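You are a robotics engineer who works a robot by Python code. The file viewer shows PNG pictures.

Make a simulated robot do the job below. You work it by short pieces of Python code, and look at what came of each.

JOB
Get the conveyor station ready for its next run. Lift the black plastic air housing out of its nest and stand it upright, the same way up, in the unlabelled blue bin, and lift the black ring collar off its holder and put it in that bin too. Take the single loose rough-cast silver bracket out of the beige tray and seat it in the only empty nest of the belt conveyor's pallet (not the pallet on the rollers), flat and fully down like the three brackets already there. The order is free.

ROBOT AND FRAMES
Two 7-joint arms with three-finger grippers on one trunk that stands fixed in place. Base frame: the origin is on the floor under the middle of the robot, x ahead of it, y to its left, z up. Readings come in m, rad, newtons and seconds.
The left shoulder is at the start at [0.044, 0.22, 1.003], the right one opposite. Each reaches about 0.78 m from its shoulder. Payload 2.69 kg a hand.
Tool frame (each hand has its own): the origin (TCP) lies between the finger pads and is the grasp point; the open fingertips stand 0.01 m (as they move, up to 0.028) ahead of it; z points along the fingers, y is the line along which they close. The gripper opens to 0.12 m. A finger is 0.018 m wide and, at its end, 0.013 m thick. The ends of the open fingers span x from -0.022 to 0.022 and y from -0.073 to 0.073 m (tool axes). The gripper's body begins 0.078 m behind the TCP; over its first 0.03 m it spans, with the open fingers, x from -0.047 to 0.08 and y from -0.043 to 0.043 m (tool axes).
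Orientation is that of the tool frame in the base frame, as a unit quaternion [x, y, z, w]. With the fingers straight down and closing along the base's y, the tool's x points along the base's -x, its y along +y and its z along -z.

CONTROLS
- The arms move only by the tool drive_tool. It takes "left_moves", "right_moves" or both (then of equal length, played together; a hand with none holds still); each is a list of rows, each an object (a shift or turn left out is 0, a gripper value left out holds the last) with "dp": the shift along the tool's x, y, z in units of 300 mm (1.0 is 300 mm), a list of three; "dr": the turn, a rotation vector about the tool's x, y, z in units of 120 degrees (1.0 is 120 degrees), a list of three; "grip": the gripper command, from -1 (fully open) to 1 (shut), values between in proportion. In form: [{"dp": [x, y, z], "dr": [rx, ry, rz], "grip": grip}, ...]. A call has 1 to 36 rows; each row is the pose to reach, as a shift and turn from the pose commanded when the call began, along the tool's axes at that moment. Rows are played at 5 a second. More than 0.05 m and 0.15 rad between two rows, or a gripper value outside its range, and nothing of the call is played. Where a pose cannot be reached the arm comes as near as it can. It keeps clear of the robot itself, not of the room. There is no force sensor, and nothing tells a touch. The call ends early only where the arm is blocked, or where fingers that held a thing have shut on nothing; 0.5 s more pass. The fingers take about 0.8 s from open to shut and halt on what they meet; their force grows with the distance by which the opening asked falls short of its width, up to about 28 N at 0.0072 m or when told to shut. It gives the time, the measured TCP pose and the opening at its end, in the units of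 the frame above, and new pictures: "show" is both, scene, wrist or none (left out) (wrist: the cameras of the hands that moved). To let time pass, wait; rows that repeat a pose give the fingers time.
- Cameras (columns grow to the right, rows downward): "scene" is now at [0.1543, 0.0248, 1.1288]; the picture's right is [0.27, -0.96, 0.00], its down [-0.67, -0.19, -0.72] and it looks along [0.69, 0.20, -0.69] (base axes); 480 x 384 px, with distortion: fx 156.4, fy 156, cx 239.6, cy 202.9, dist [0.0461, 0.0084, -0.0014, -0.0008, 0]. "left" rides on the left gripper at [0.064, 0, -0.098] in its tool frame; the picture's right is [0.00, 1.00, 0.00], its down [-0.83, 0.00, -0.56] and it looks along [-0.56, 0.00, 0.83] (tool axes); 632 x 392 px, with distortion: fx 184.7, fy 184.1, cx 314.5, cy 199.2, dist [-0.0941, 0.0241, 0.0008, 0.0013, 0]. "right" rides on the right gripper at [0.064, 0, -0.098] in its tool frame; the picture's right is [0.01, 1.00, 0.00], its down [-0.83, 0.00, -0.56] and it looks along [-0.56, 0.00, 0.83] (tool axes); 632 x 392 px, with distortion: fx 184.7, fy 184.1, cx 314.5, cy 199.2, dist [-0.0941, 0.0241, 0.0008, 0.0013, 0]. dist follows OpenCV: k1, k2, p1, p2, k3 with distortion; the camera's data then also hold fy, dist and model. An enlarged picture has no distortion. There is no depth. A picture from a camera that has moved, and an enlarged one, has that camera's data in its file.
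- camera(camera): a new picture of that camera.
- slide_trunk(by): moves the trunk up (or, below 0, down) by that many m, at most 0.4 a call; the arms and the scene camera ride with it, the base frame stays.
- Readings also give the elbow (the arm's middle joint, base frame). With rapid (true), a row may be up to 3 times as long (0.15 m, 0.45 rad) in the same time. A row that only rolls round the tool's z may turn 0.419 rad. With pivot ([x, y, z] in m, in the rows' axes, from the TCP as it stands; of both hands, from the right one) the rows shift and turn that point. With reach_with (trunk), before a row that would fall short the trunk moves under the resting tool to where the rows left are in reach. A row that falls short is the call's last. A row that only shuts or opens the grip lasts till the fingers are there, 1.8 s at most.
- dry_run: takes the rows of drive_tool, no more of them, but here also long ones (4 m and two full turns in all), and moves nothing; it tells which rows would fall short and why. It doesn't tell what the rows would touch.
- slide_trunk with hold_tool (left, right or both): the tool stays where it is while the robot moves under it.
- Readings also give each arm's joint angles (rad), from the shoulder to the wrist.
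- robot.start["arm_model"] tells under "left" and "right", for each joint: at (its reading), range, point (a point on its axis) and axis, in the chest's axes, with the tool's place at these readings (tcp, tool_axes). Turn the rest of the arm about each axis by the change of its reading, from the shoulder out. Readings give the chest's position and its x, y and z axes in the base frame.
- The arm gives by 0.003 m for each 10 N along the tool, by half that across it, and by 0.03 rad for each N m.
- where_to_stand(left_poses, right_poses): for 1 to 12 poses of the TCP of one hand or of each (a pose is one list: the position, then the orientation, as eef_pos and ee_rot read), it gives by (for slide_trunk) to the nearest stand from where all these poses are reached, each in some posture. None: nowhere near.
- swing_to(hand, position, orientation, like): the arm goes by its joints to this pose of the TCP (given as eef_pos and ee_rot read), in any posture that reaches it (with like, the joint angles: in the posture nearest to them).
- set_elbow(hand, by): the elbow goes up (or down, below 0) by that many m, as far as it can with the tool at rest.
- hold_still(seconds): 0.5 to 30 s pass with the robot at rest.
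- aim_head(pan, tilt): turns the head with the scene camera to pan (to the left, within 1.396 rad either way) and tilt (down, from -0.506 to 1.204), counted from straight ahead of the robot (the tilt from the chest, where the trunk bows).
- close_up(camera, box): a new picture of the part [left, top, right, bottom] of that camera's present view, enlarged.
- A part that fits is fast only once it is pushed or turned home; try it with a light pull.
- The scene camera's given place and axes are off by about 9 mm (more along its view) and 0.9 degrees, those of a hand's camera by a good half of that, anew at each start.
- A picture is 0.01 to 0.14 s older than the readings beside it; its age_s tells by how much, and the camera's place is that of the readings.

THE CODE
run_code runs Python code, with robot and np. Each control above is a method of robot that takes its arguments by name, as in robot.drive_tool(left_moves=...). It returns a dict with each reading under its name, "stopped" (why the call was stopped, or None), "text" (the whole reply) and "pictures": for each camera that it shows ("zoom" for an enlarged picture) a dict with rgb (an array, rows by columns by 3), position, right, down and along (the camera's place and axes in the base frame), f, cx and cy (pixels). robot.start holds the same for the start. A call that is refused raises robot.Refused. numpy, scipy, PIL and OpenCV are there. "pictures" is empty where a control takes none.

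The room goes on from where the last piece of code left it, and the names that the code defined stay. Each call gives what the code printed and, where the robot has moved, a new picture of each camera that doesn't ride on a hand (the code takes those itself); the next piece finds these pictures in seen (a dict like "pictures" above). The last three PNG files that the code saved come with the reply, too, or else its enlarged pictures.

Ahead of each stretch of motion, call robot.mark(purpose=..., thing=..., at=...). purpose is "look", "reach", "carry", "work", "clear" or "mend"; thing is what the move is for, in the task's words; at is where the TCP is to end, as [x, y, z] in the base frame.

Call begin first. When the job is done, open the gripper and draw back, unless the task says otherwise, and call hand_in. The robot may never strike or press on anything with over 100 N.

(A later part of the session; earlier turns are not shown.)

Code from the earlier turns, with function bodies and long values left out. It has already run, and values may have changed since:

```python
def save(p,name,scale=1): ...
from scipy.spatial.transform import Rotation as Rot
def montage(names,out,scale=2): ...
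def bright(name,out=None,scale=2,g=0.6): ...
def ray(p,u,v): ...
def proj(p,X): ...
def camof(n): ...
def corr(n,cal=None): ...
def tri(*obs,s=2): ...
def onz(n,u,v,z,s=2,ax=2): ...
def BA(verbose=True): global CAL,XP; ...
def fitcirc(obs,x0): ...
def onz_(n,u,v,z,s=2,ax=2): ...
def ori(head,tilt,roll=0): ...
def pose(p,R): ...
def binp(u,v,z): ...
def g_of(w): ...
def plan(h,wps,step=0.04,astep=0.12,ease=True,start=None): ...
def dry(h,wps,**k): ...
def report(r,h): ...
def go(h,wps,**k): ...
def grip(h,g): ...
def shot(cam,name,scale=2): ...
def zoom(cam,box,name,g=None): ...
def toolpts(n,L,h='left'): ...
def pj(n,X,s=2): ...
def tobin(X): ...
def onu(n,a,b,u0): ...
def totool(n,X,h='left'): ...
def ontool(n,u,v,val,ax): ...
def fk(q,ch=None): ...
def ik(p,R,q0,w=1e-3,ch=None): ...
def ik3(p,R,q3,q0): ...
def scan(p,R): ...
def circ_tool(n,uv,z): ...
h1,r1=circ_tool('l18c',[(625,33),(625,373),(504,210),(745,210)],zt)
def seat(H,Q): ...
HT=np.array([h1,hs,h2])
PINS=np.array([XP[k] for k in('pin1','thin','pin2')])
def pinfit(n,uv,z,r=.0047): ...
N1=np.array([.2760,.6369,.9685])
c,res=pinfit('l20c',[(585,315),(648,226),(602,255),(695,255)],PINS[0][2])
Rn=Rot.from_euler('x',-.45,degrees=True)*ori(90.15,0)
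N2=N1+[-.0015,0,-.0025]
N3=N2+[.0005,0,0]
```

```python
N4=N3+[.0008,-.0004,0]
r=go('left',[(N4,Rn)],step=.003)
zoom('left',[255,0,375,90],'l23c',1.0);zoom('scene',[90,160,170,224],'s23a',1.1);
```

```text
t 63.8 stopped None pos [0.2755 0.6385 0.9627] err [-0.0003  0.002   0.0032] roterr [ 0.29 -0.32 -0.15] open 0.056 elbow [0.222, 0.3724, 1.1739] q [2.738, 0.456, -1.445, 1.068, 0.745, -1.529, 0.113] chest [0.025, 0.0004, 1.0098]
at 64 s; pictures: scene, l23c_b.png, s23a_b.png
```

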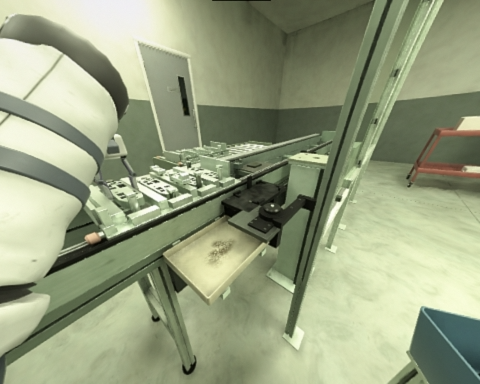

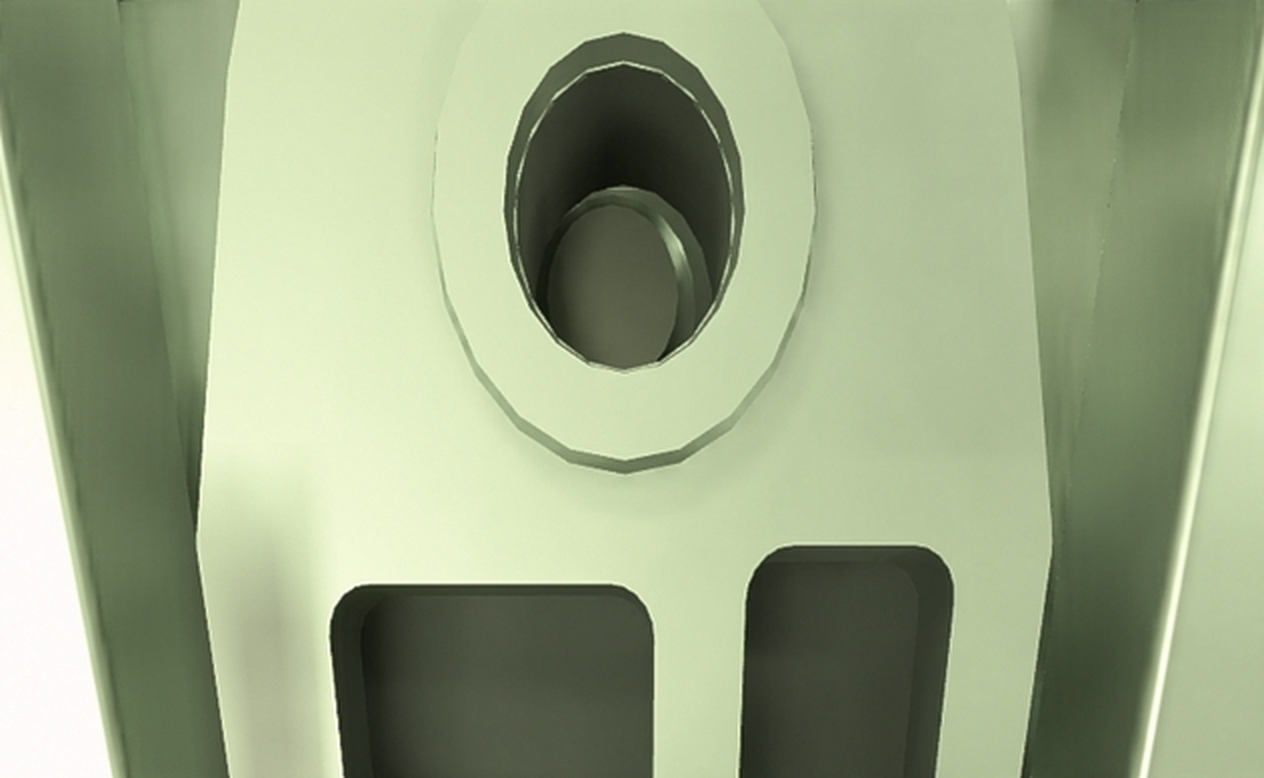

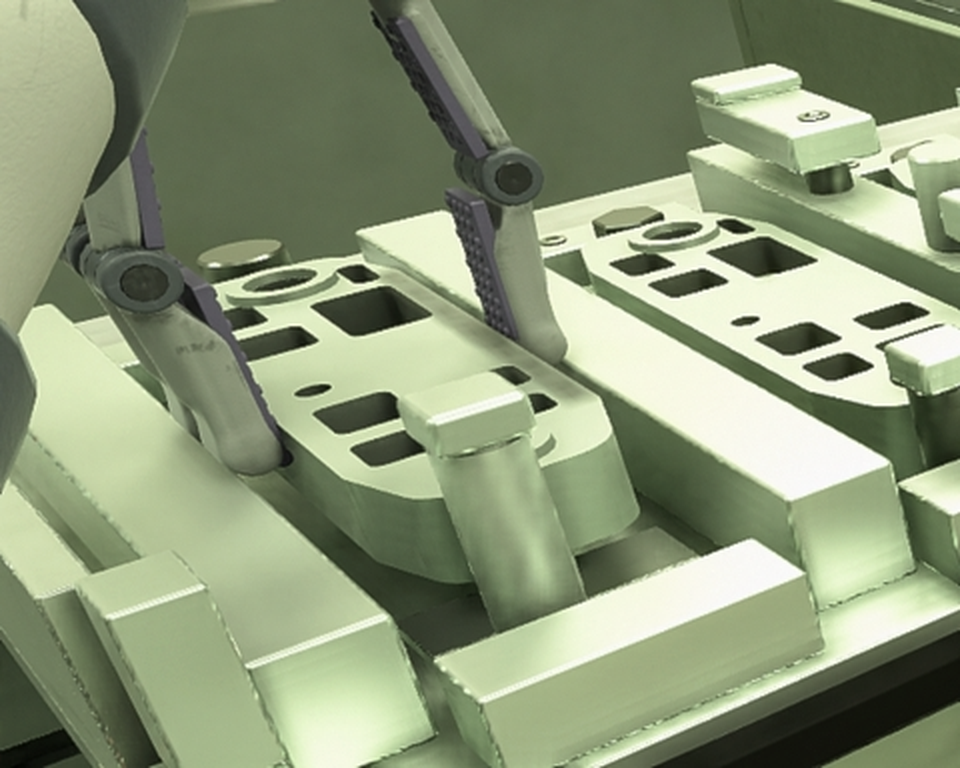

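```python
r=grip('left',g_of(.066))
zoom('left',[255,0,375,90],'l24c',1.0);shot('left','l24');zoom('scene',[90,160,170,224],'s24a',1.1);
```

```text
t 64.7 stopped None pos [0.2772 0.6372 0.9622] err [0.0014 0.0007 0.0027] roterr [ 0.29 -0.16 -0.15] open 0.066 elbow [0.2257, 0.3738, 1.1712] q [2.735, 0.454, -1.442, 1.066, 0.745, -1.529, 0.117] chest [0.0252, 0.0004, 1.0097]
at 65 s; pictures: scene, l24c_b.png, l24.png, s24a_b.png
```

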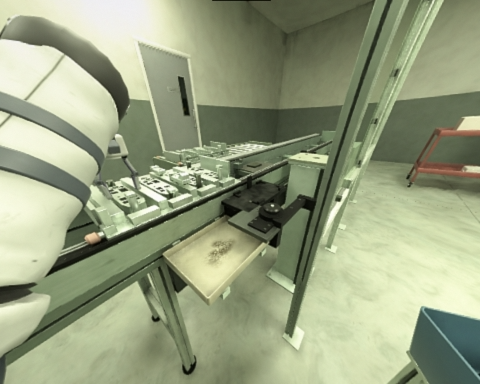

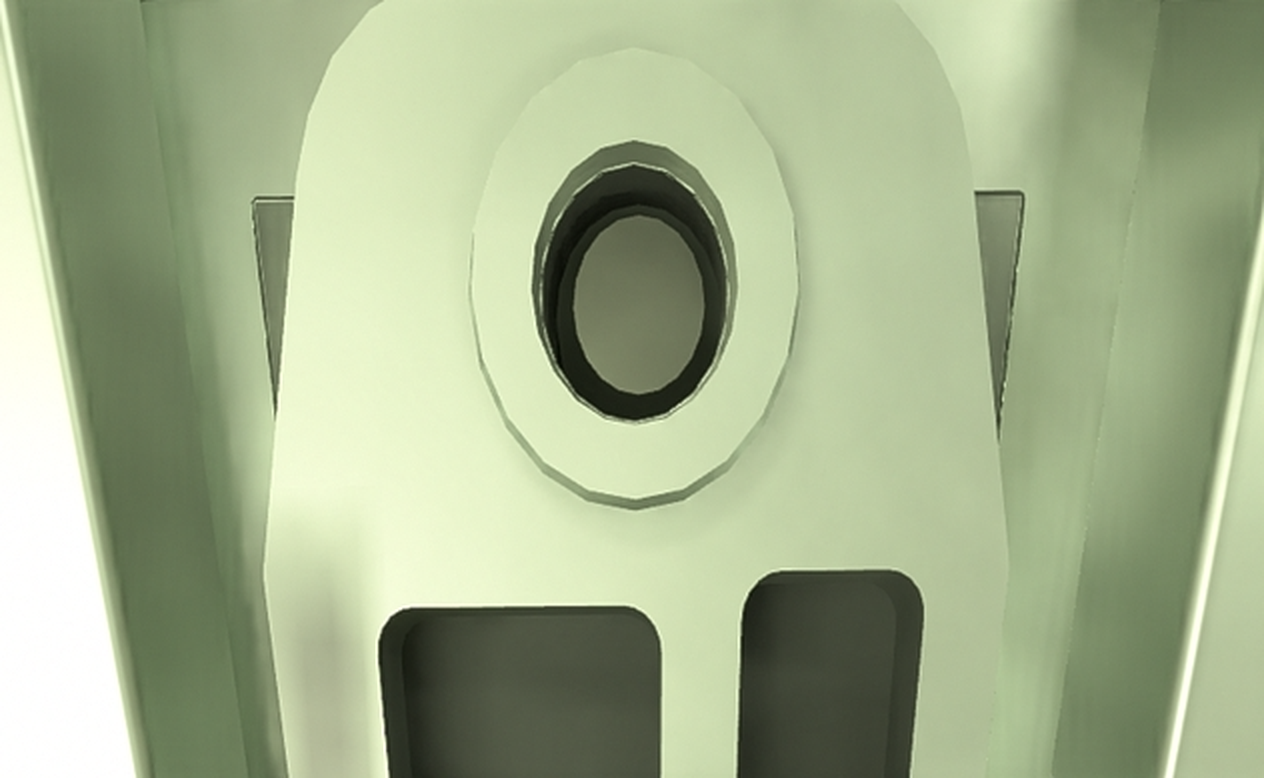

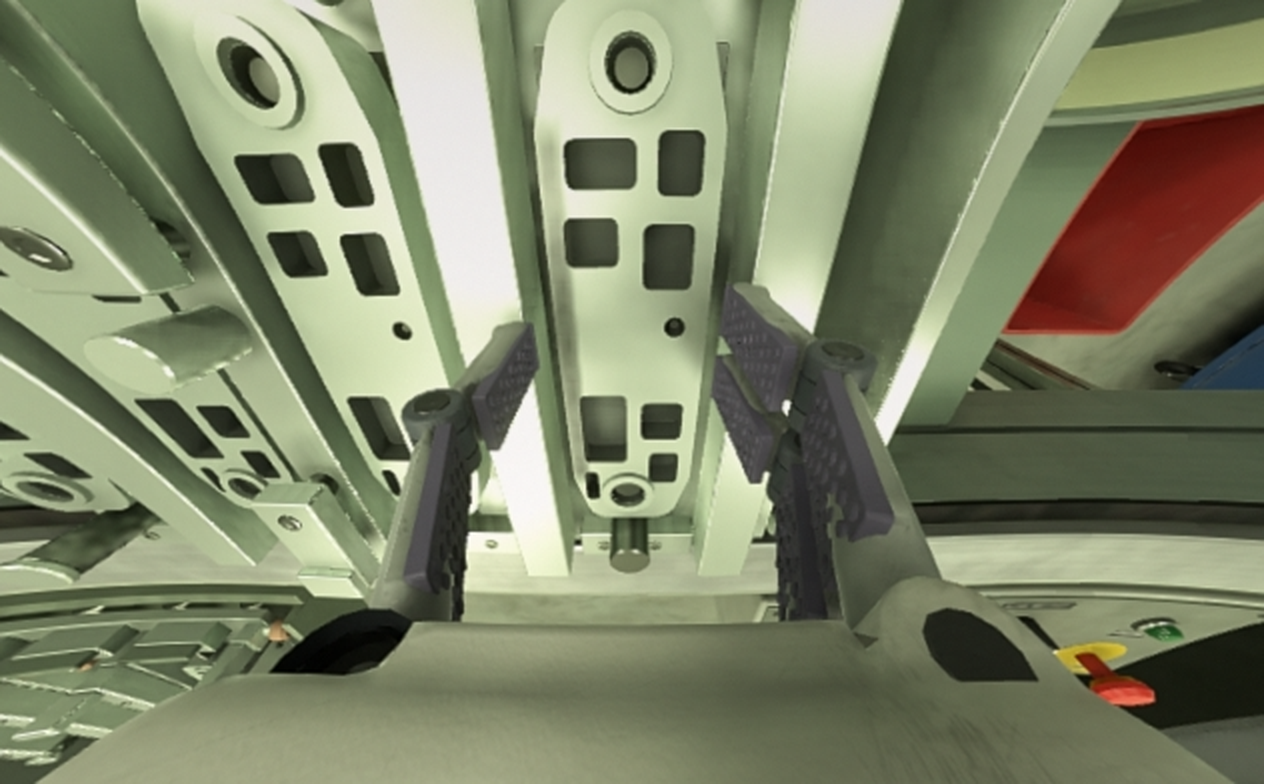

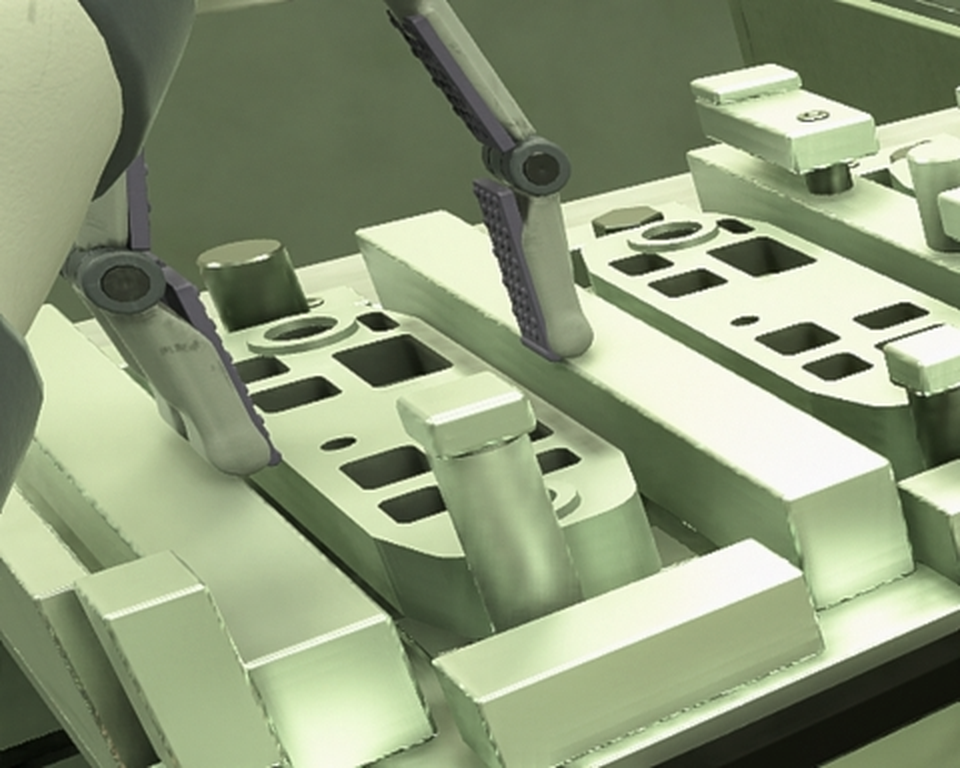

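```python
zoom('left',[260,145,380,275],'l24d',1.2)
print('H2',tri(('l24',628,491),('s24a',302,329)),'S',tri(('l24',674,327),('s24a',338,443)))
print('neighbour S',tri(('l24',402,330),('s24a',745,321)),XP['n2H2'],XP['n2S'])
for z in(.928,.930,.932): print(z,np.linalg.norm(onz_('l24c',531,285,z)-onz_('l24c',738,285,z))/2,r1, np.linalg.norm(onz_('l24c',634,284,z)-onz_('l24',628,491,z)))
```

```text
H2 (array([0.278 , 0.7228, 0.9311]), [0.0005, 0.0005]) S (array([0.2602, 0.6361, 0.9285]), [0.0005, 0.0005])
neighbour S (array([0.3645, 0.6354, 0.9291]), [0.0007, 0.0007]) [0.3826255  0.72711827 0.9297717 ] [0.36478179 0.63807164 0.92741391]
0.928 0.007217299813399754 0.006975314250666478 0.16856204923048013
0.93 0.007105848897130789 0.006975314250666478 0.16595908200996437
0.932 0.006994397980861796 0.006975314250666478 0.1633561147894485
at 65 s; pictures: l24d_b.png
```

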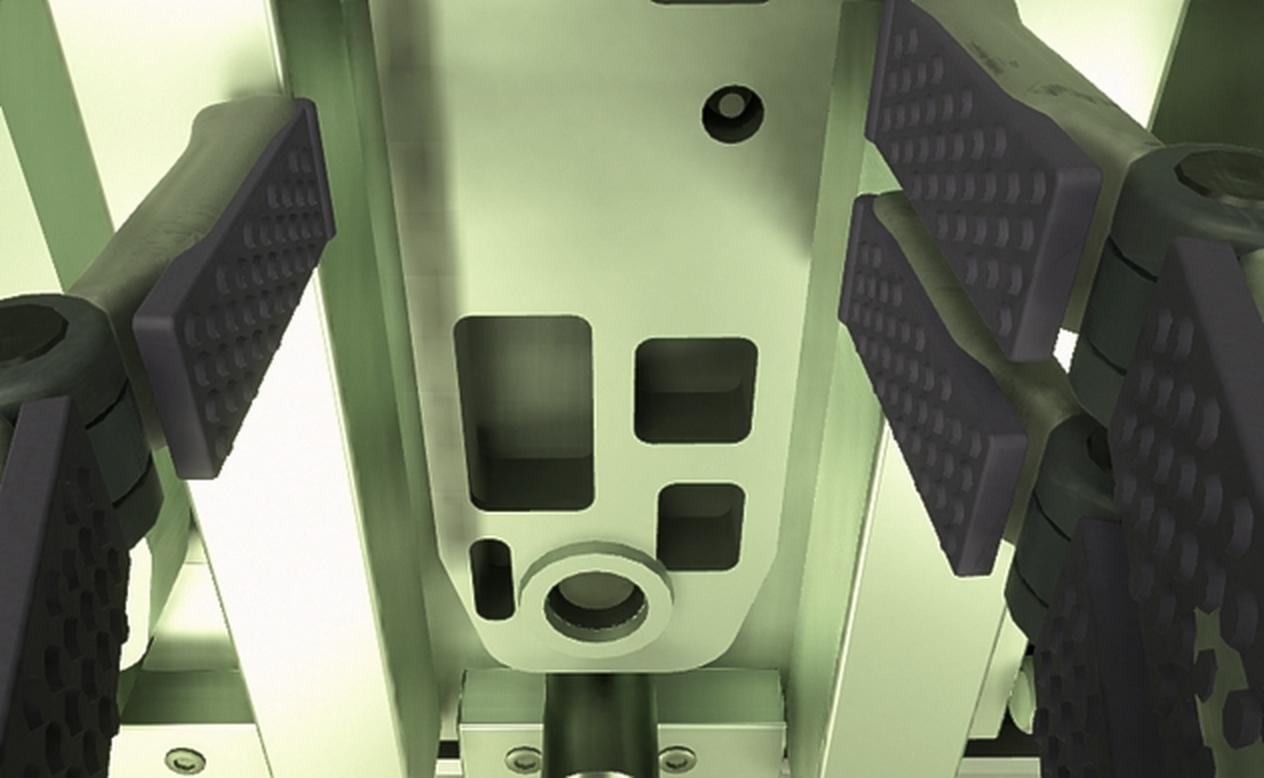

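```python
END=[.315,.575,1.04]
robot.mark(purpose='clear',thing='loose rough-cast silver bracket',at=END)
w=[([.276,.636,.995],ori(90,0),g_of(.075)),(END,ori(85,0),-1)]
t=robot.dry_run(left_moves=plan('left',w,step=.025)[0])['text'];print(t)
if 'every row' in t:
    r=go('left',w,step=.025)
    zoom('left',[190,60,440,280],'l25z',1.3);zoom('scene',[95,150,215,235],'s25a',1.2);zoom('right',[280,50,450,220],'r25z1',.6)
```

```text
every row is in reach
t 66.5 stopped None pos [0.3161 0.5774 1.041 ] err [0.0011 0.0024 0.001 ] roterr [ 0.17  0.15 -0.27] open 0.1199 elbow [0.2256, 0.3276, 1.2052] q [2.815, 0.279, -1.438, 1.011, 0.686, -1.705, 0.185] chest [0.0263, 0.0003, 1.0101]
at 66 s; pictures: scene, l25z_b.png, s25a_b.png, r25z1_b.png
```

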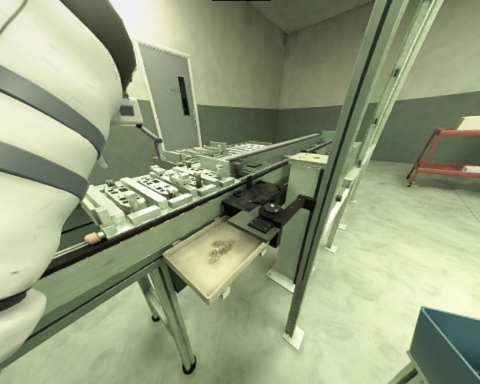

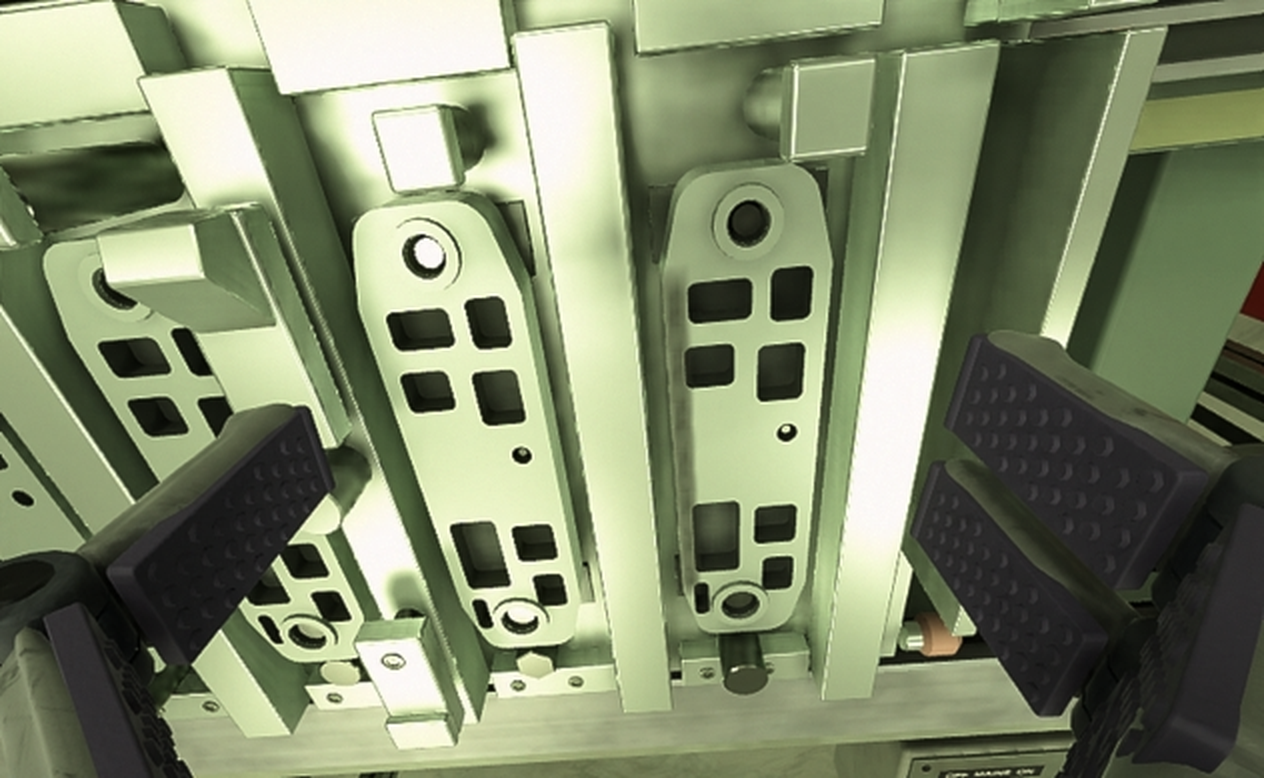

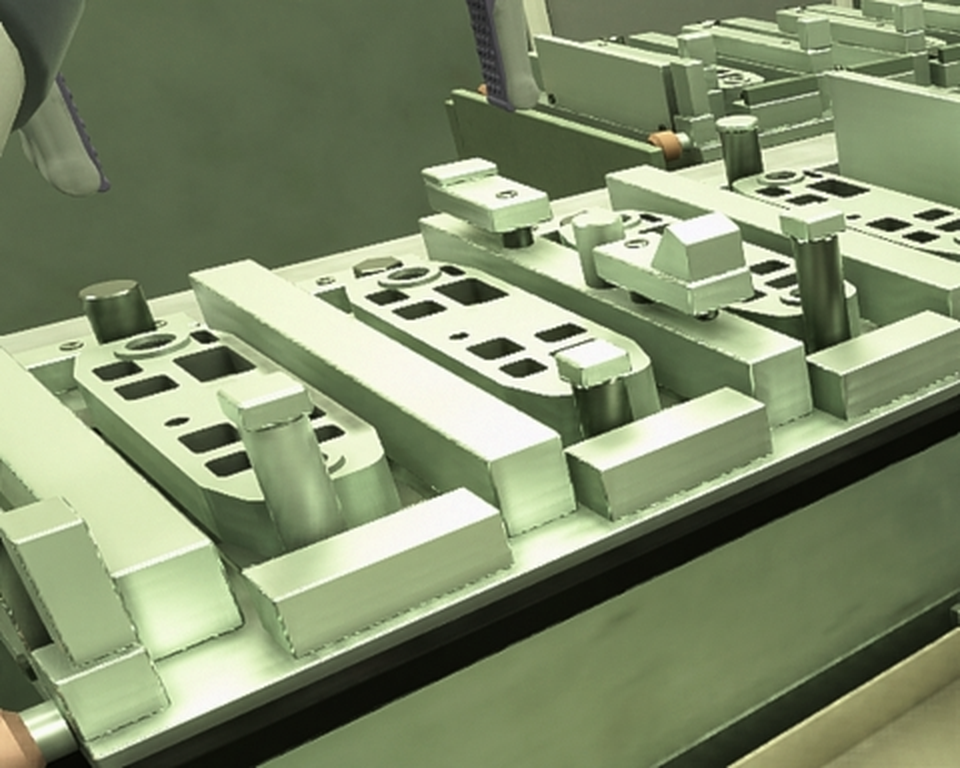

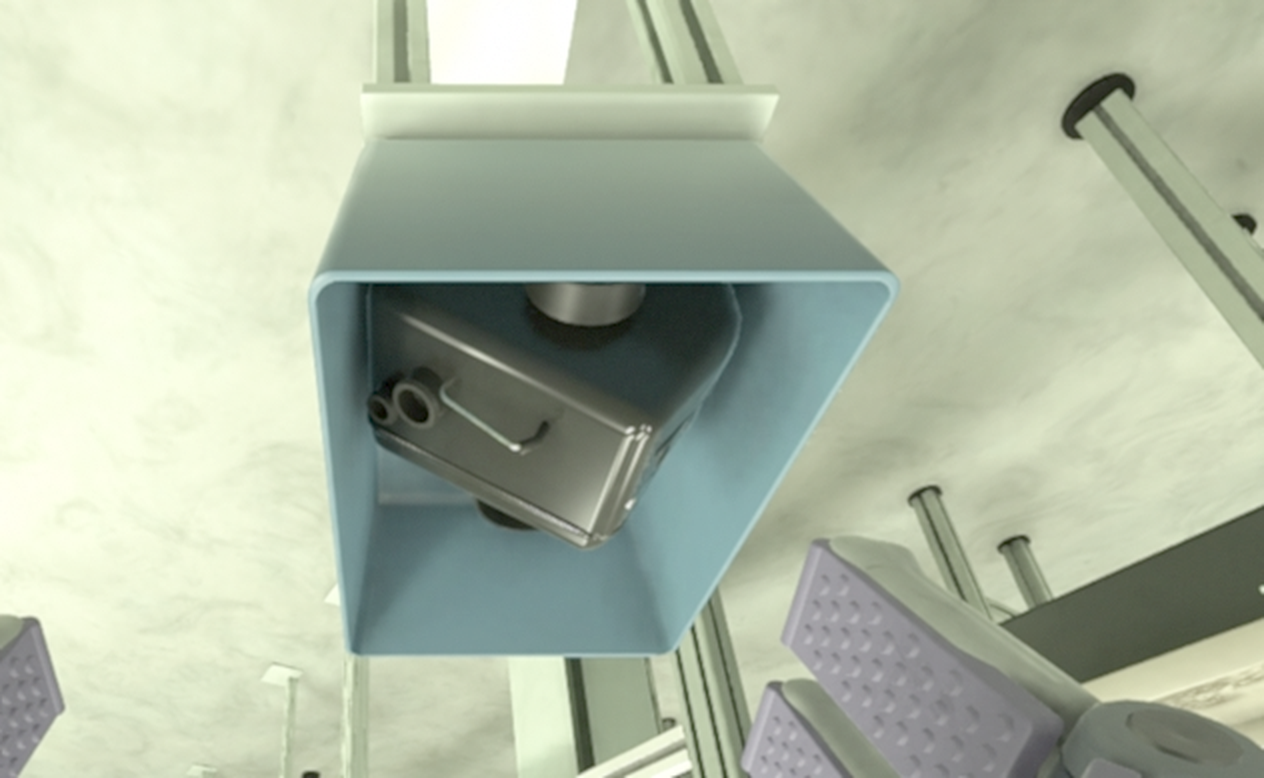

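```python
for nm,a,b,c,d in [('H2',(740,601),(151,342),(520,616),(410,273)),('S',(787,432),(177,422),(521,455),(459,336)),('near window',(791,293),(231,463),(488,322),(524,367)),('big window',(716,535),(213,362),(480,555),(473,290))]:
    print(nm,'placed',tri(('l25z',)+a,('s25a',)+b),'neighbour',tri(('l25z',)+c,('s25a',)+d))
```

```text
H2 placed (array([0.2779, 0.7219, 0.9314]), [0.0007, 0.0007]) neighbour (array([0.3813, 0.7189, 0.9331]), [0.0003, 0.0003])
S placed (array([0.26  , 0.636 , 0.9283]), [0.0003, 0.0003]) neighbour (array([0.3645, 0.6355, 0.929 ]), [0.0004, 0.0004])
near window placed (array([0.261 , 0.5825, 0.9288]), [0.0007, 0.0007]) neighbour (array([0.3654, 0.5819, 0.9294]), [0.0002, 0.0002])
big window placed (array([0.288 , 0.6831, 0.9297]), [0.0009, 0.0009]) neighbour (array([0.3928, 0.6833, 0.9298]), [0.0, 0.0])
at 66 s; pictures: none, as the robot has not moved
```

Request:
hand_in()

```text
Handed in.
```

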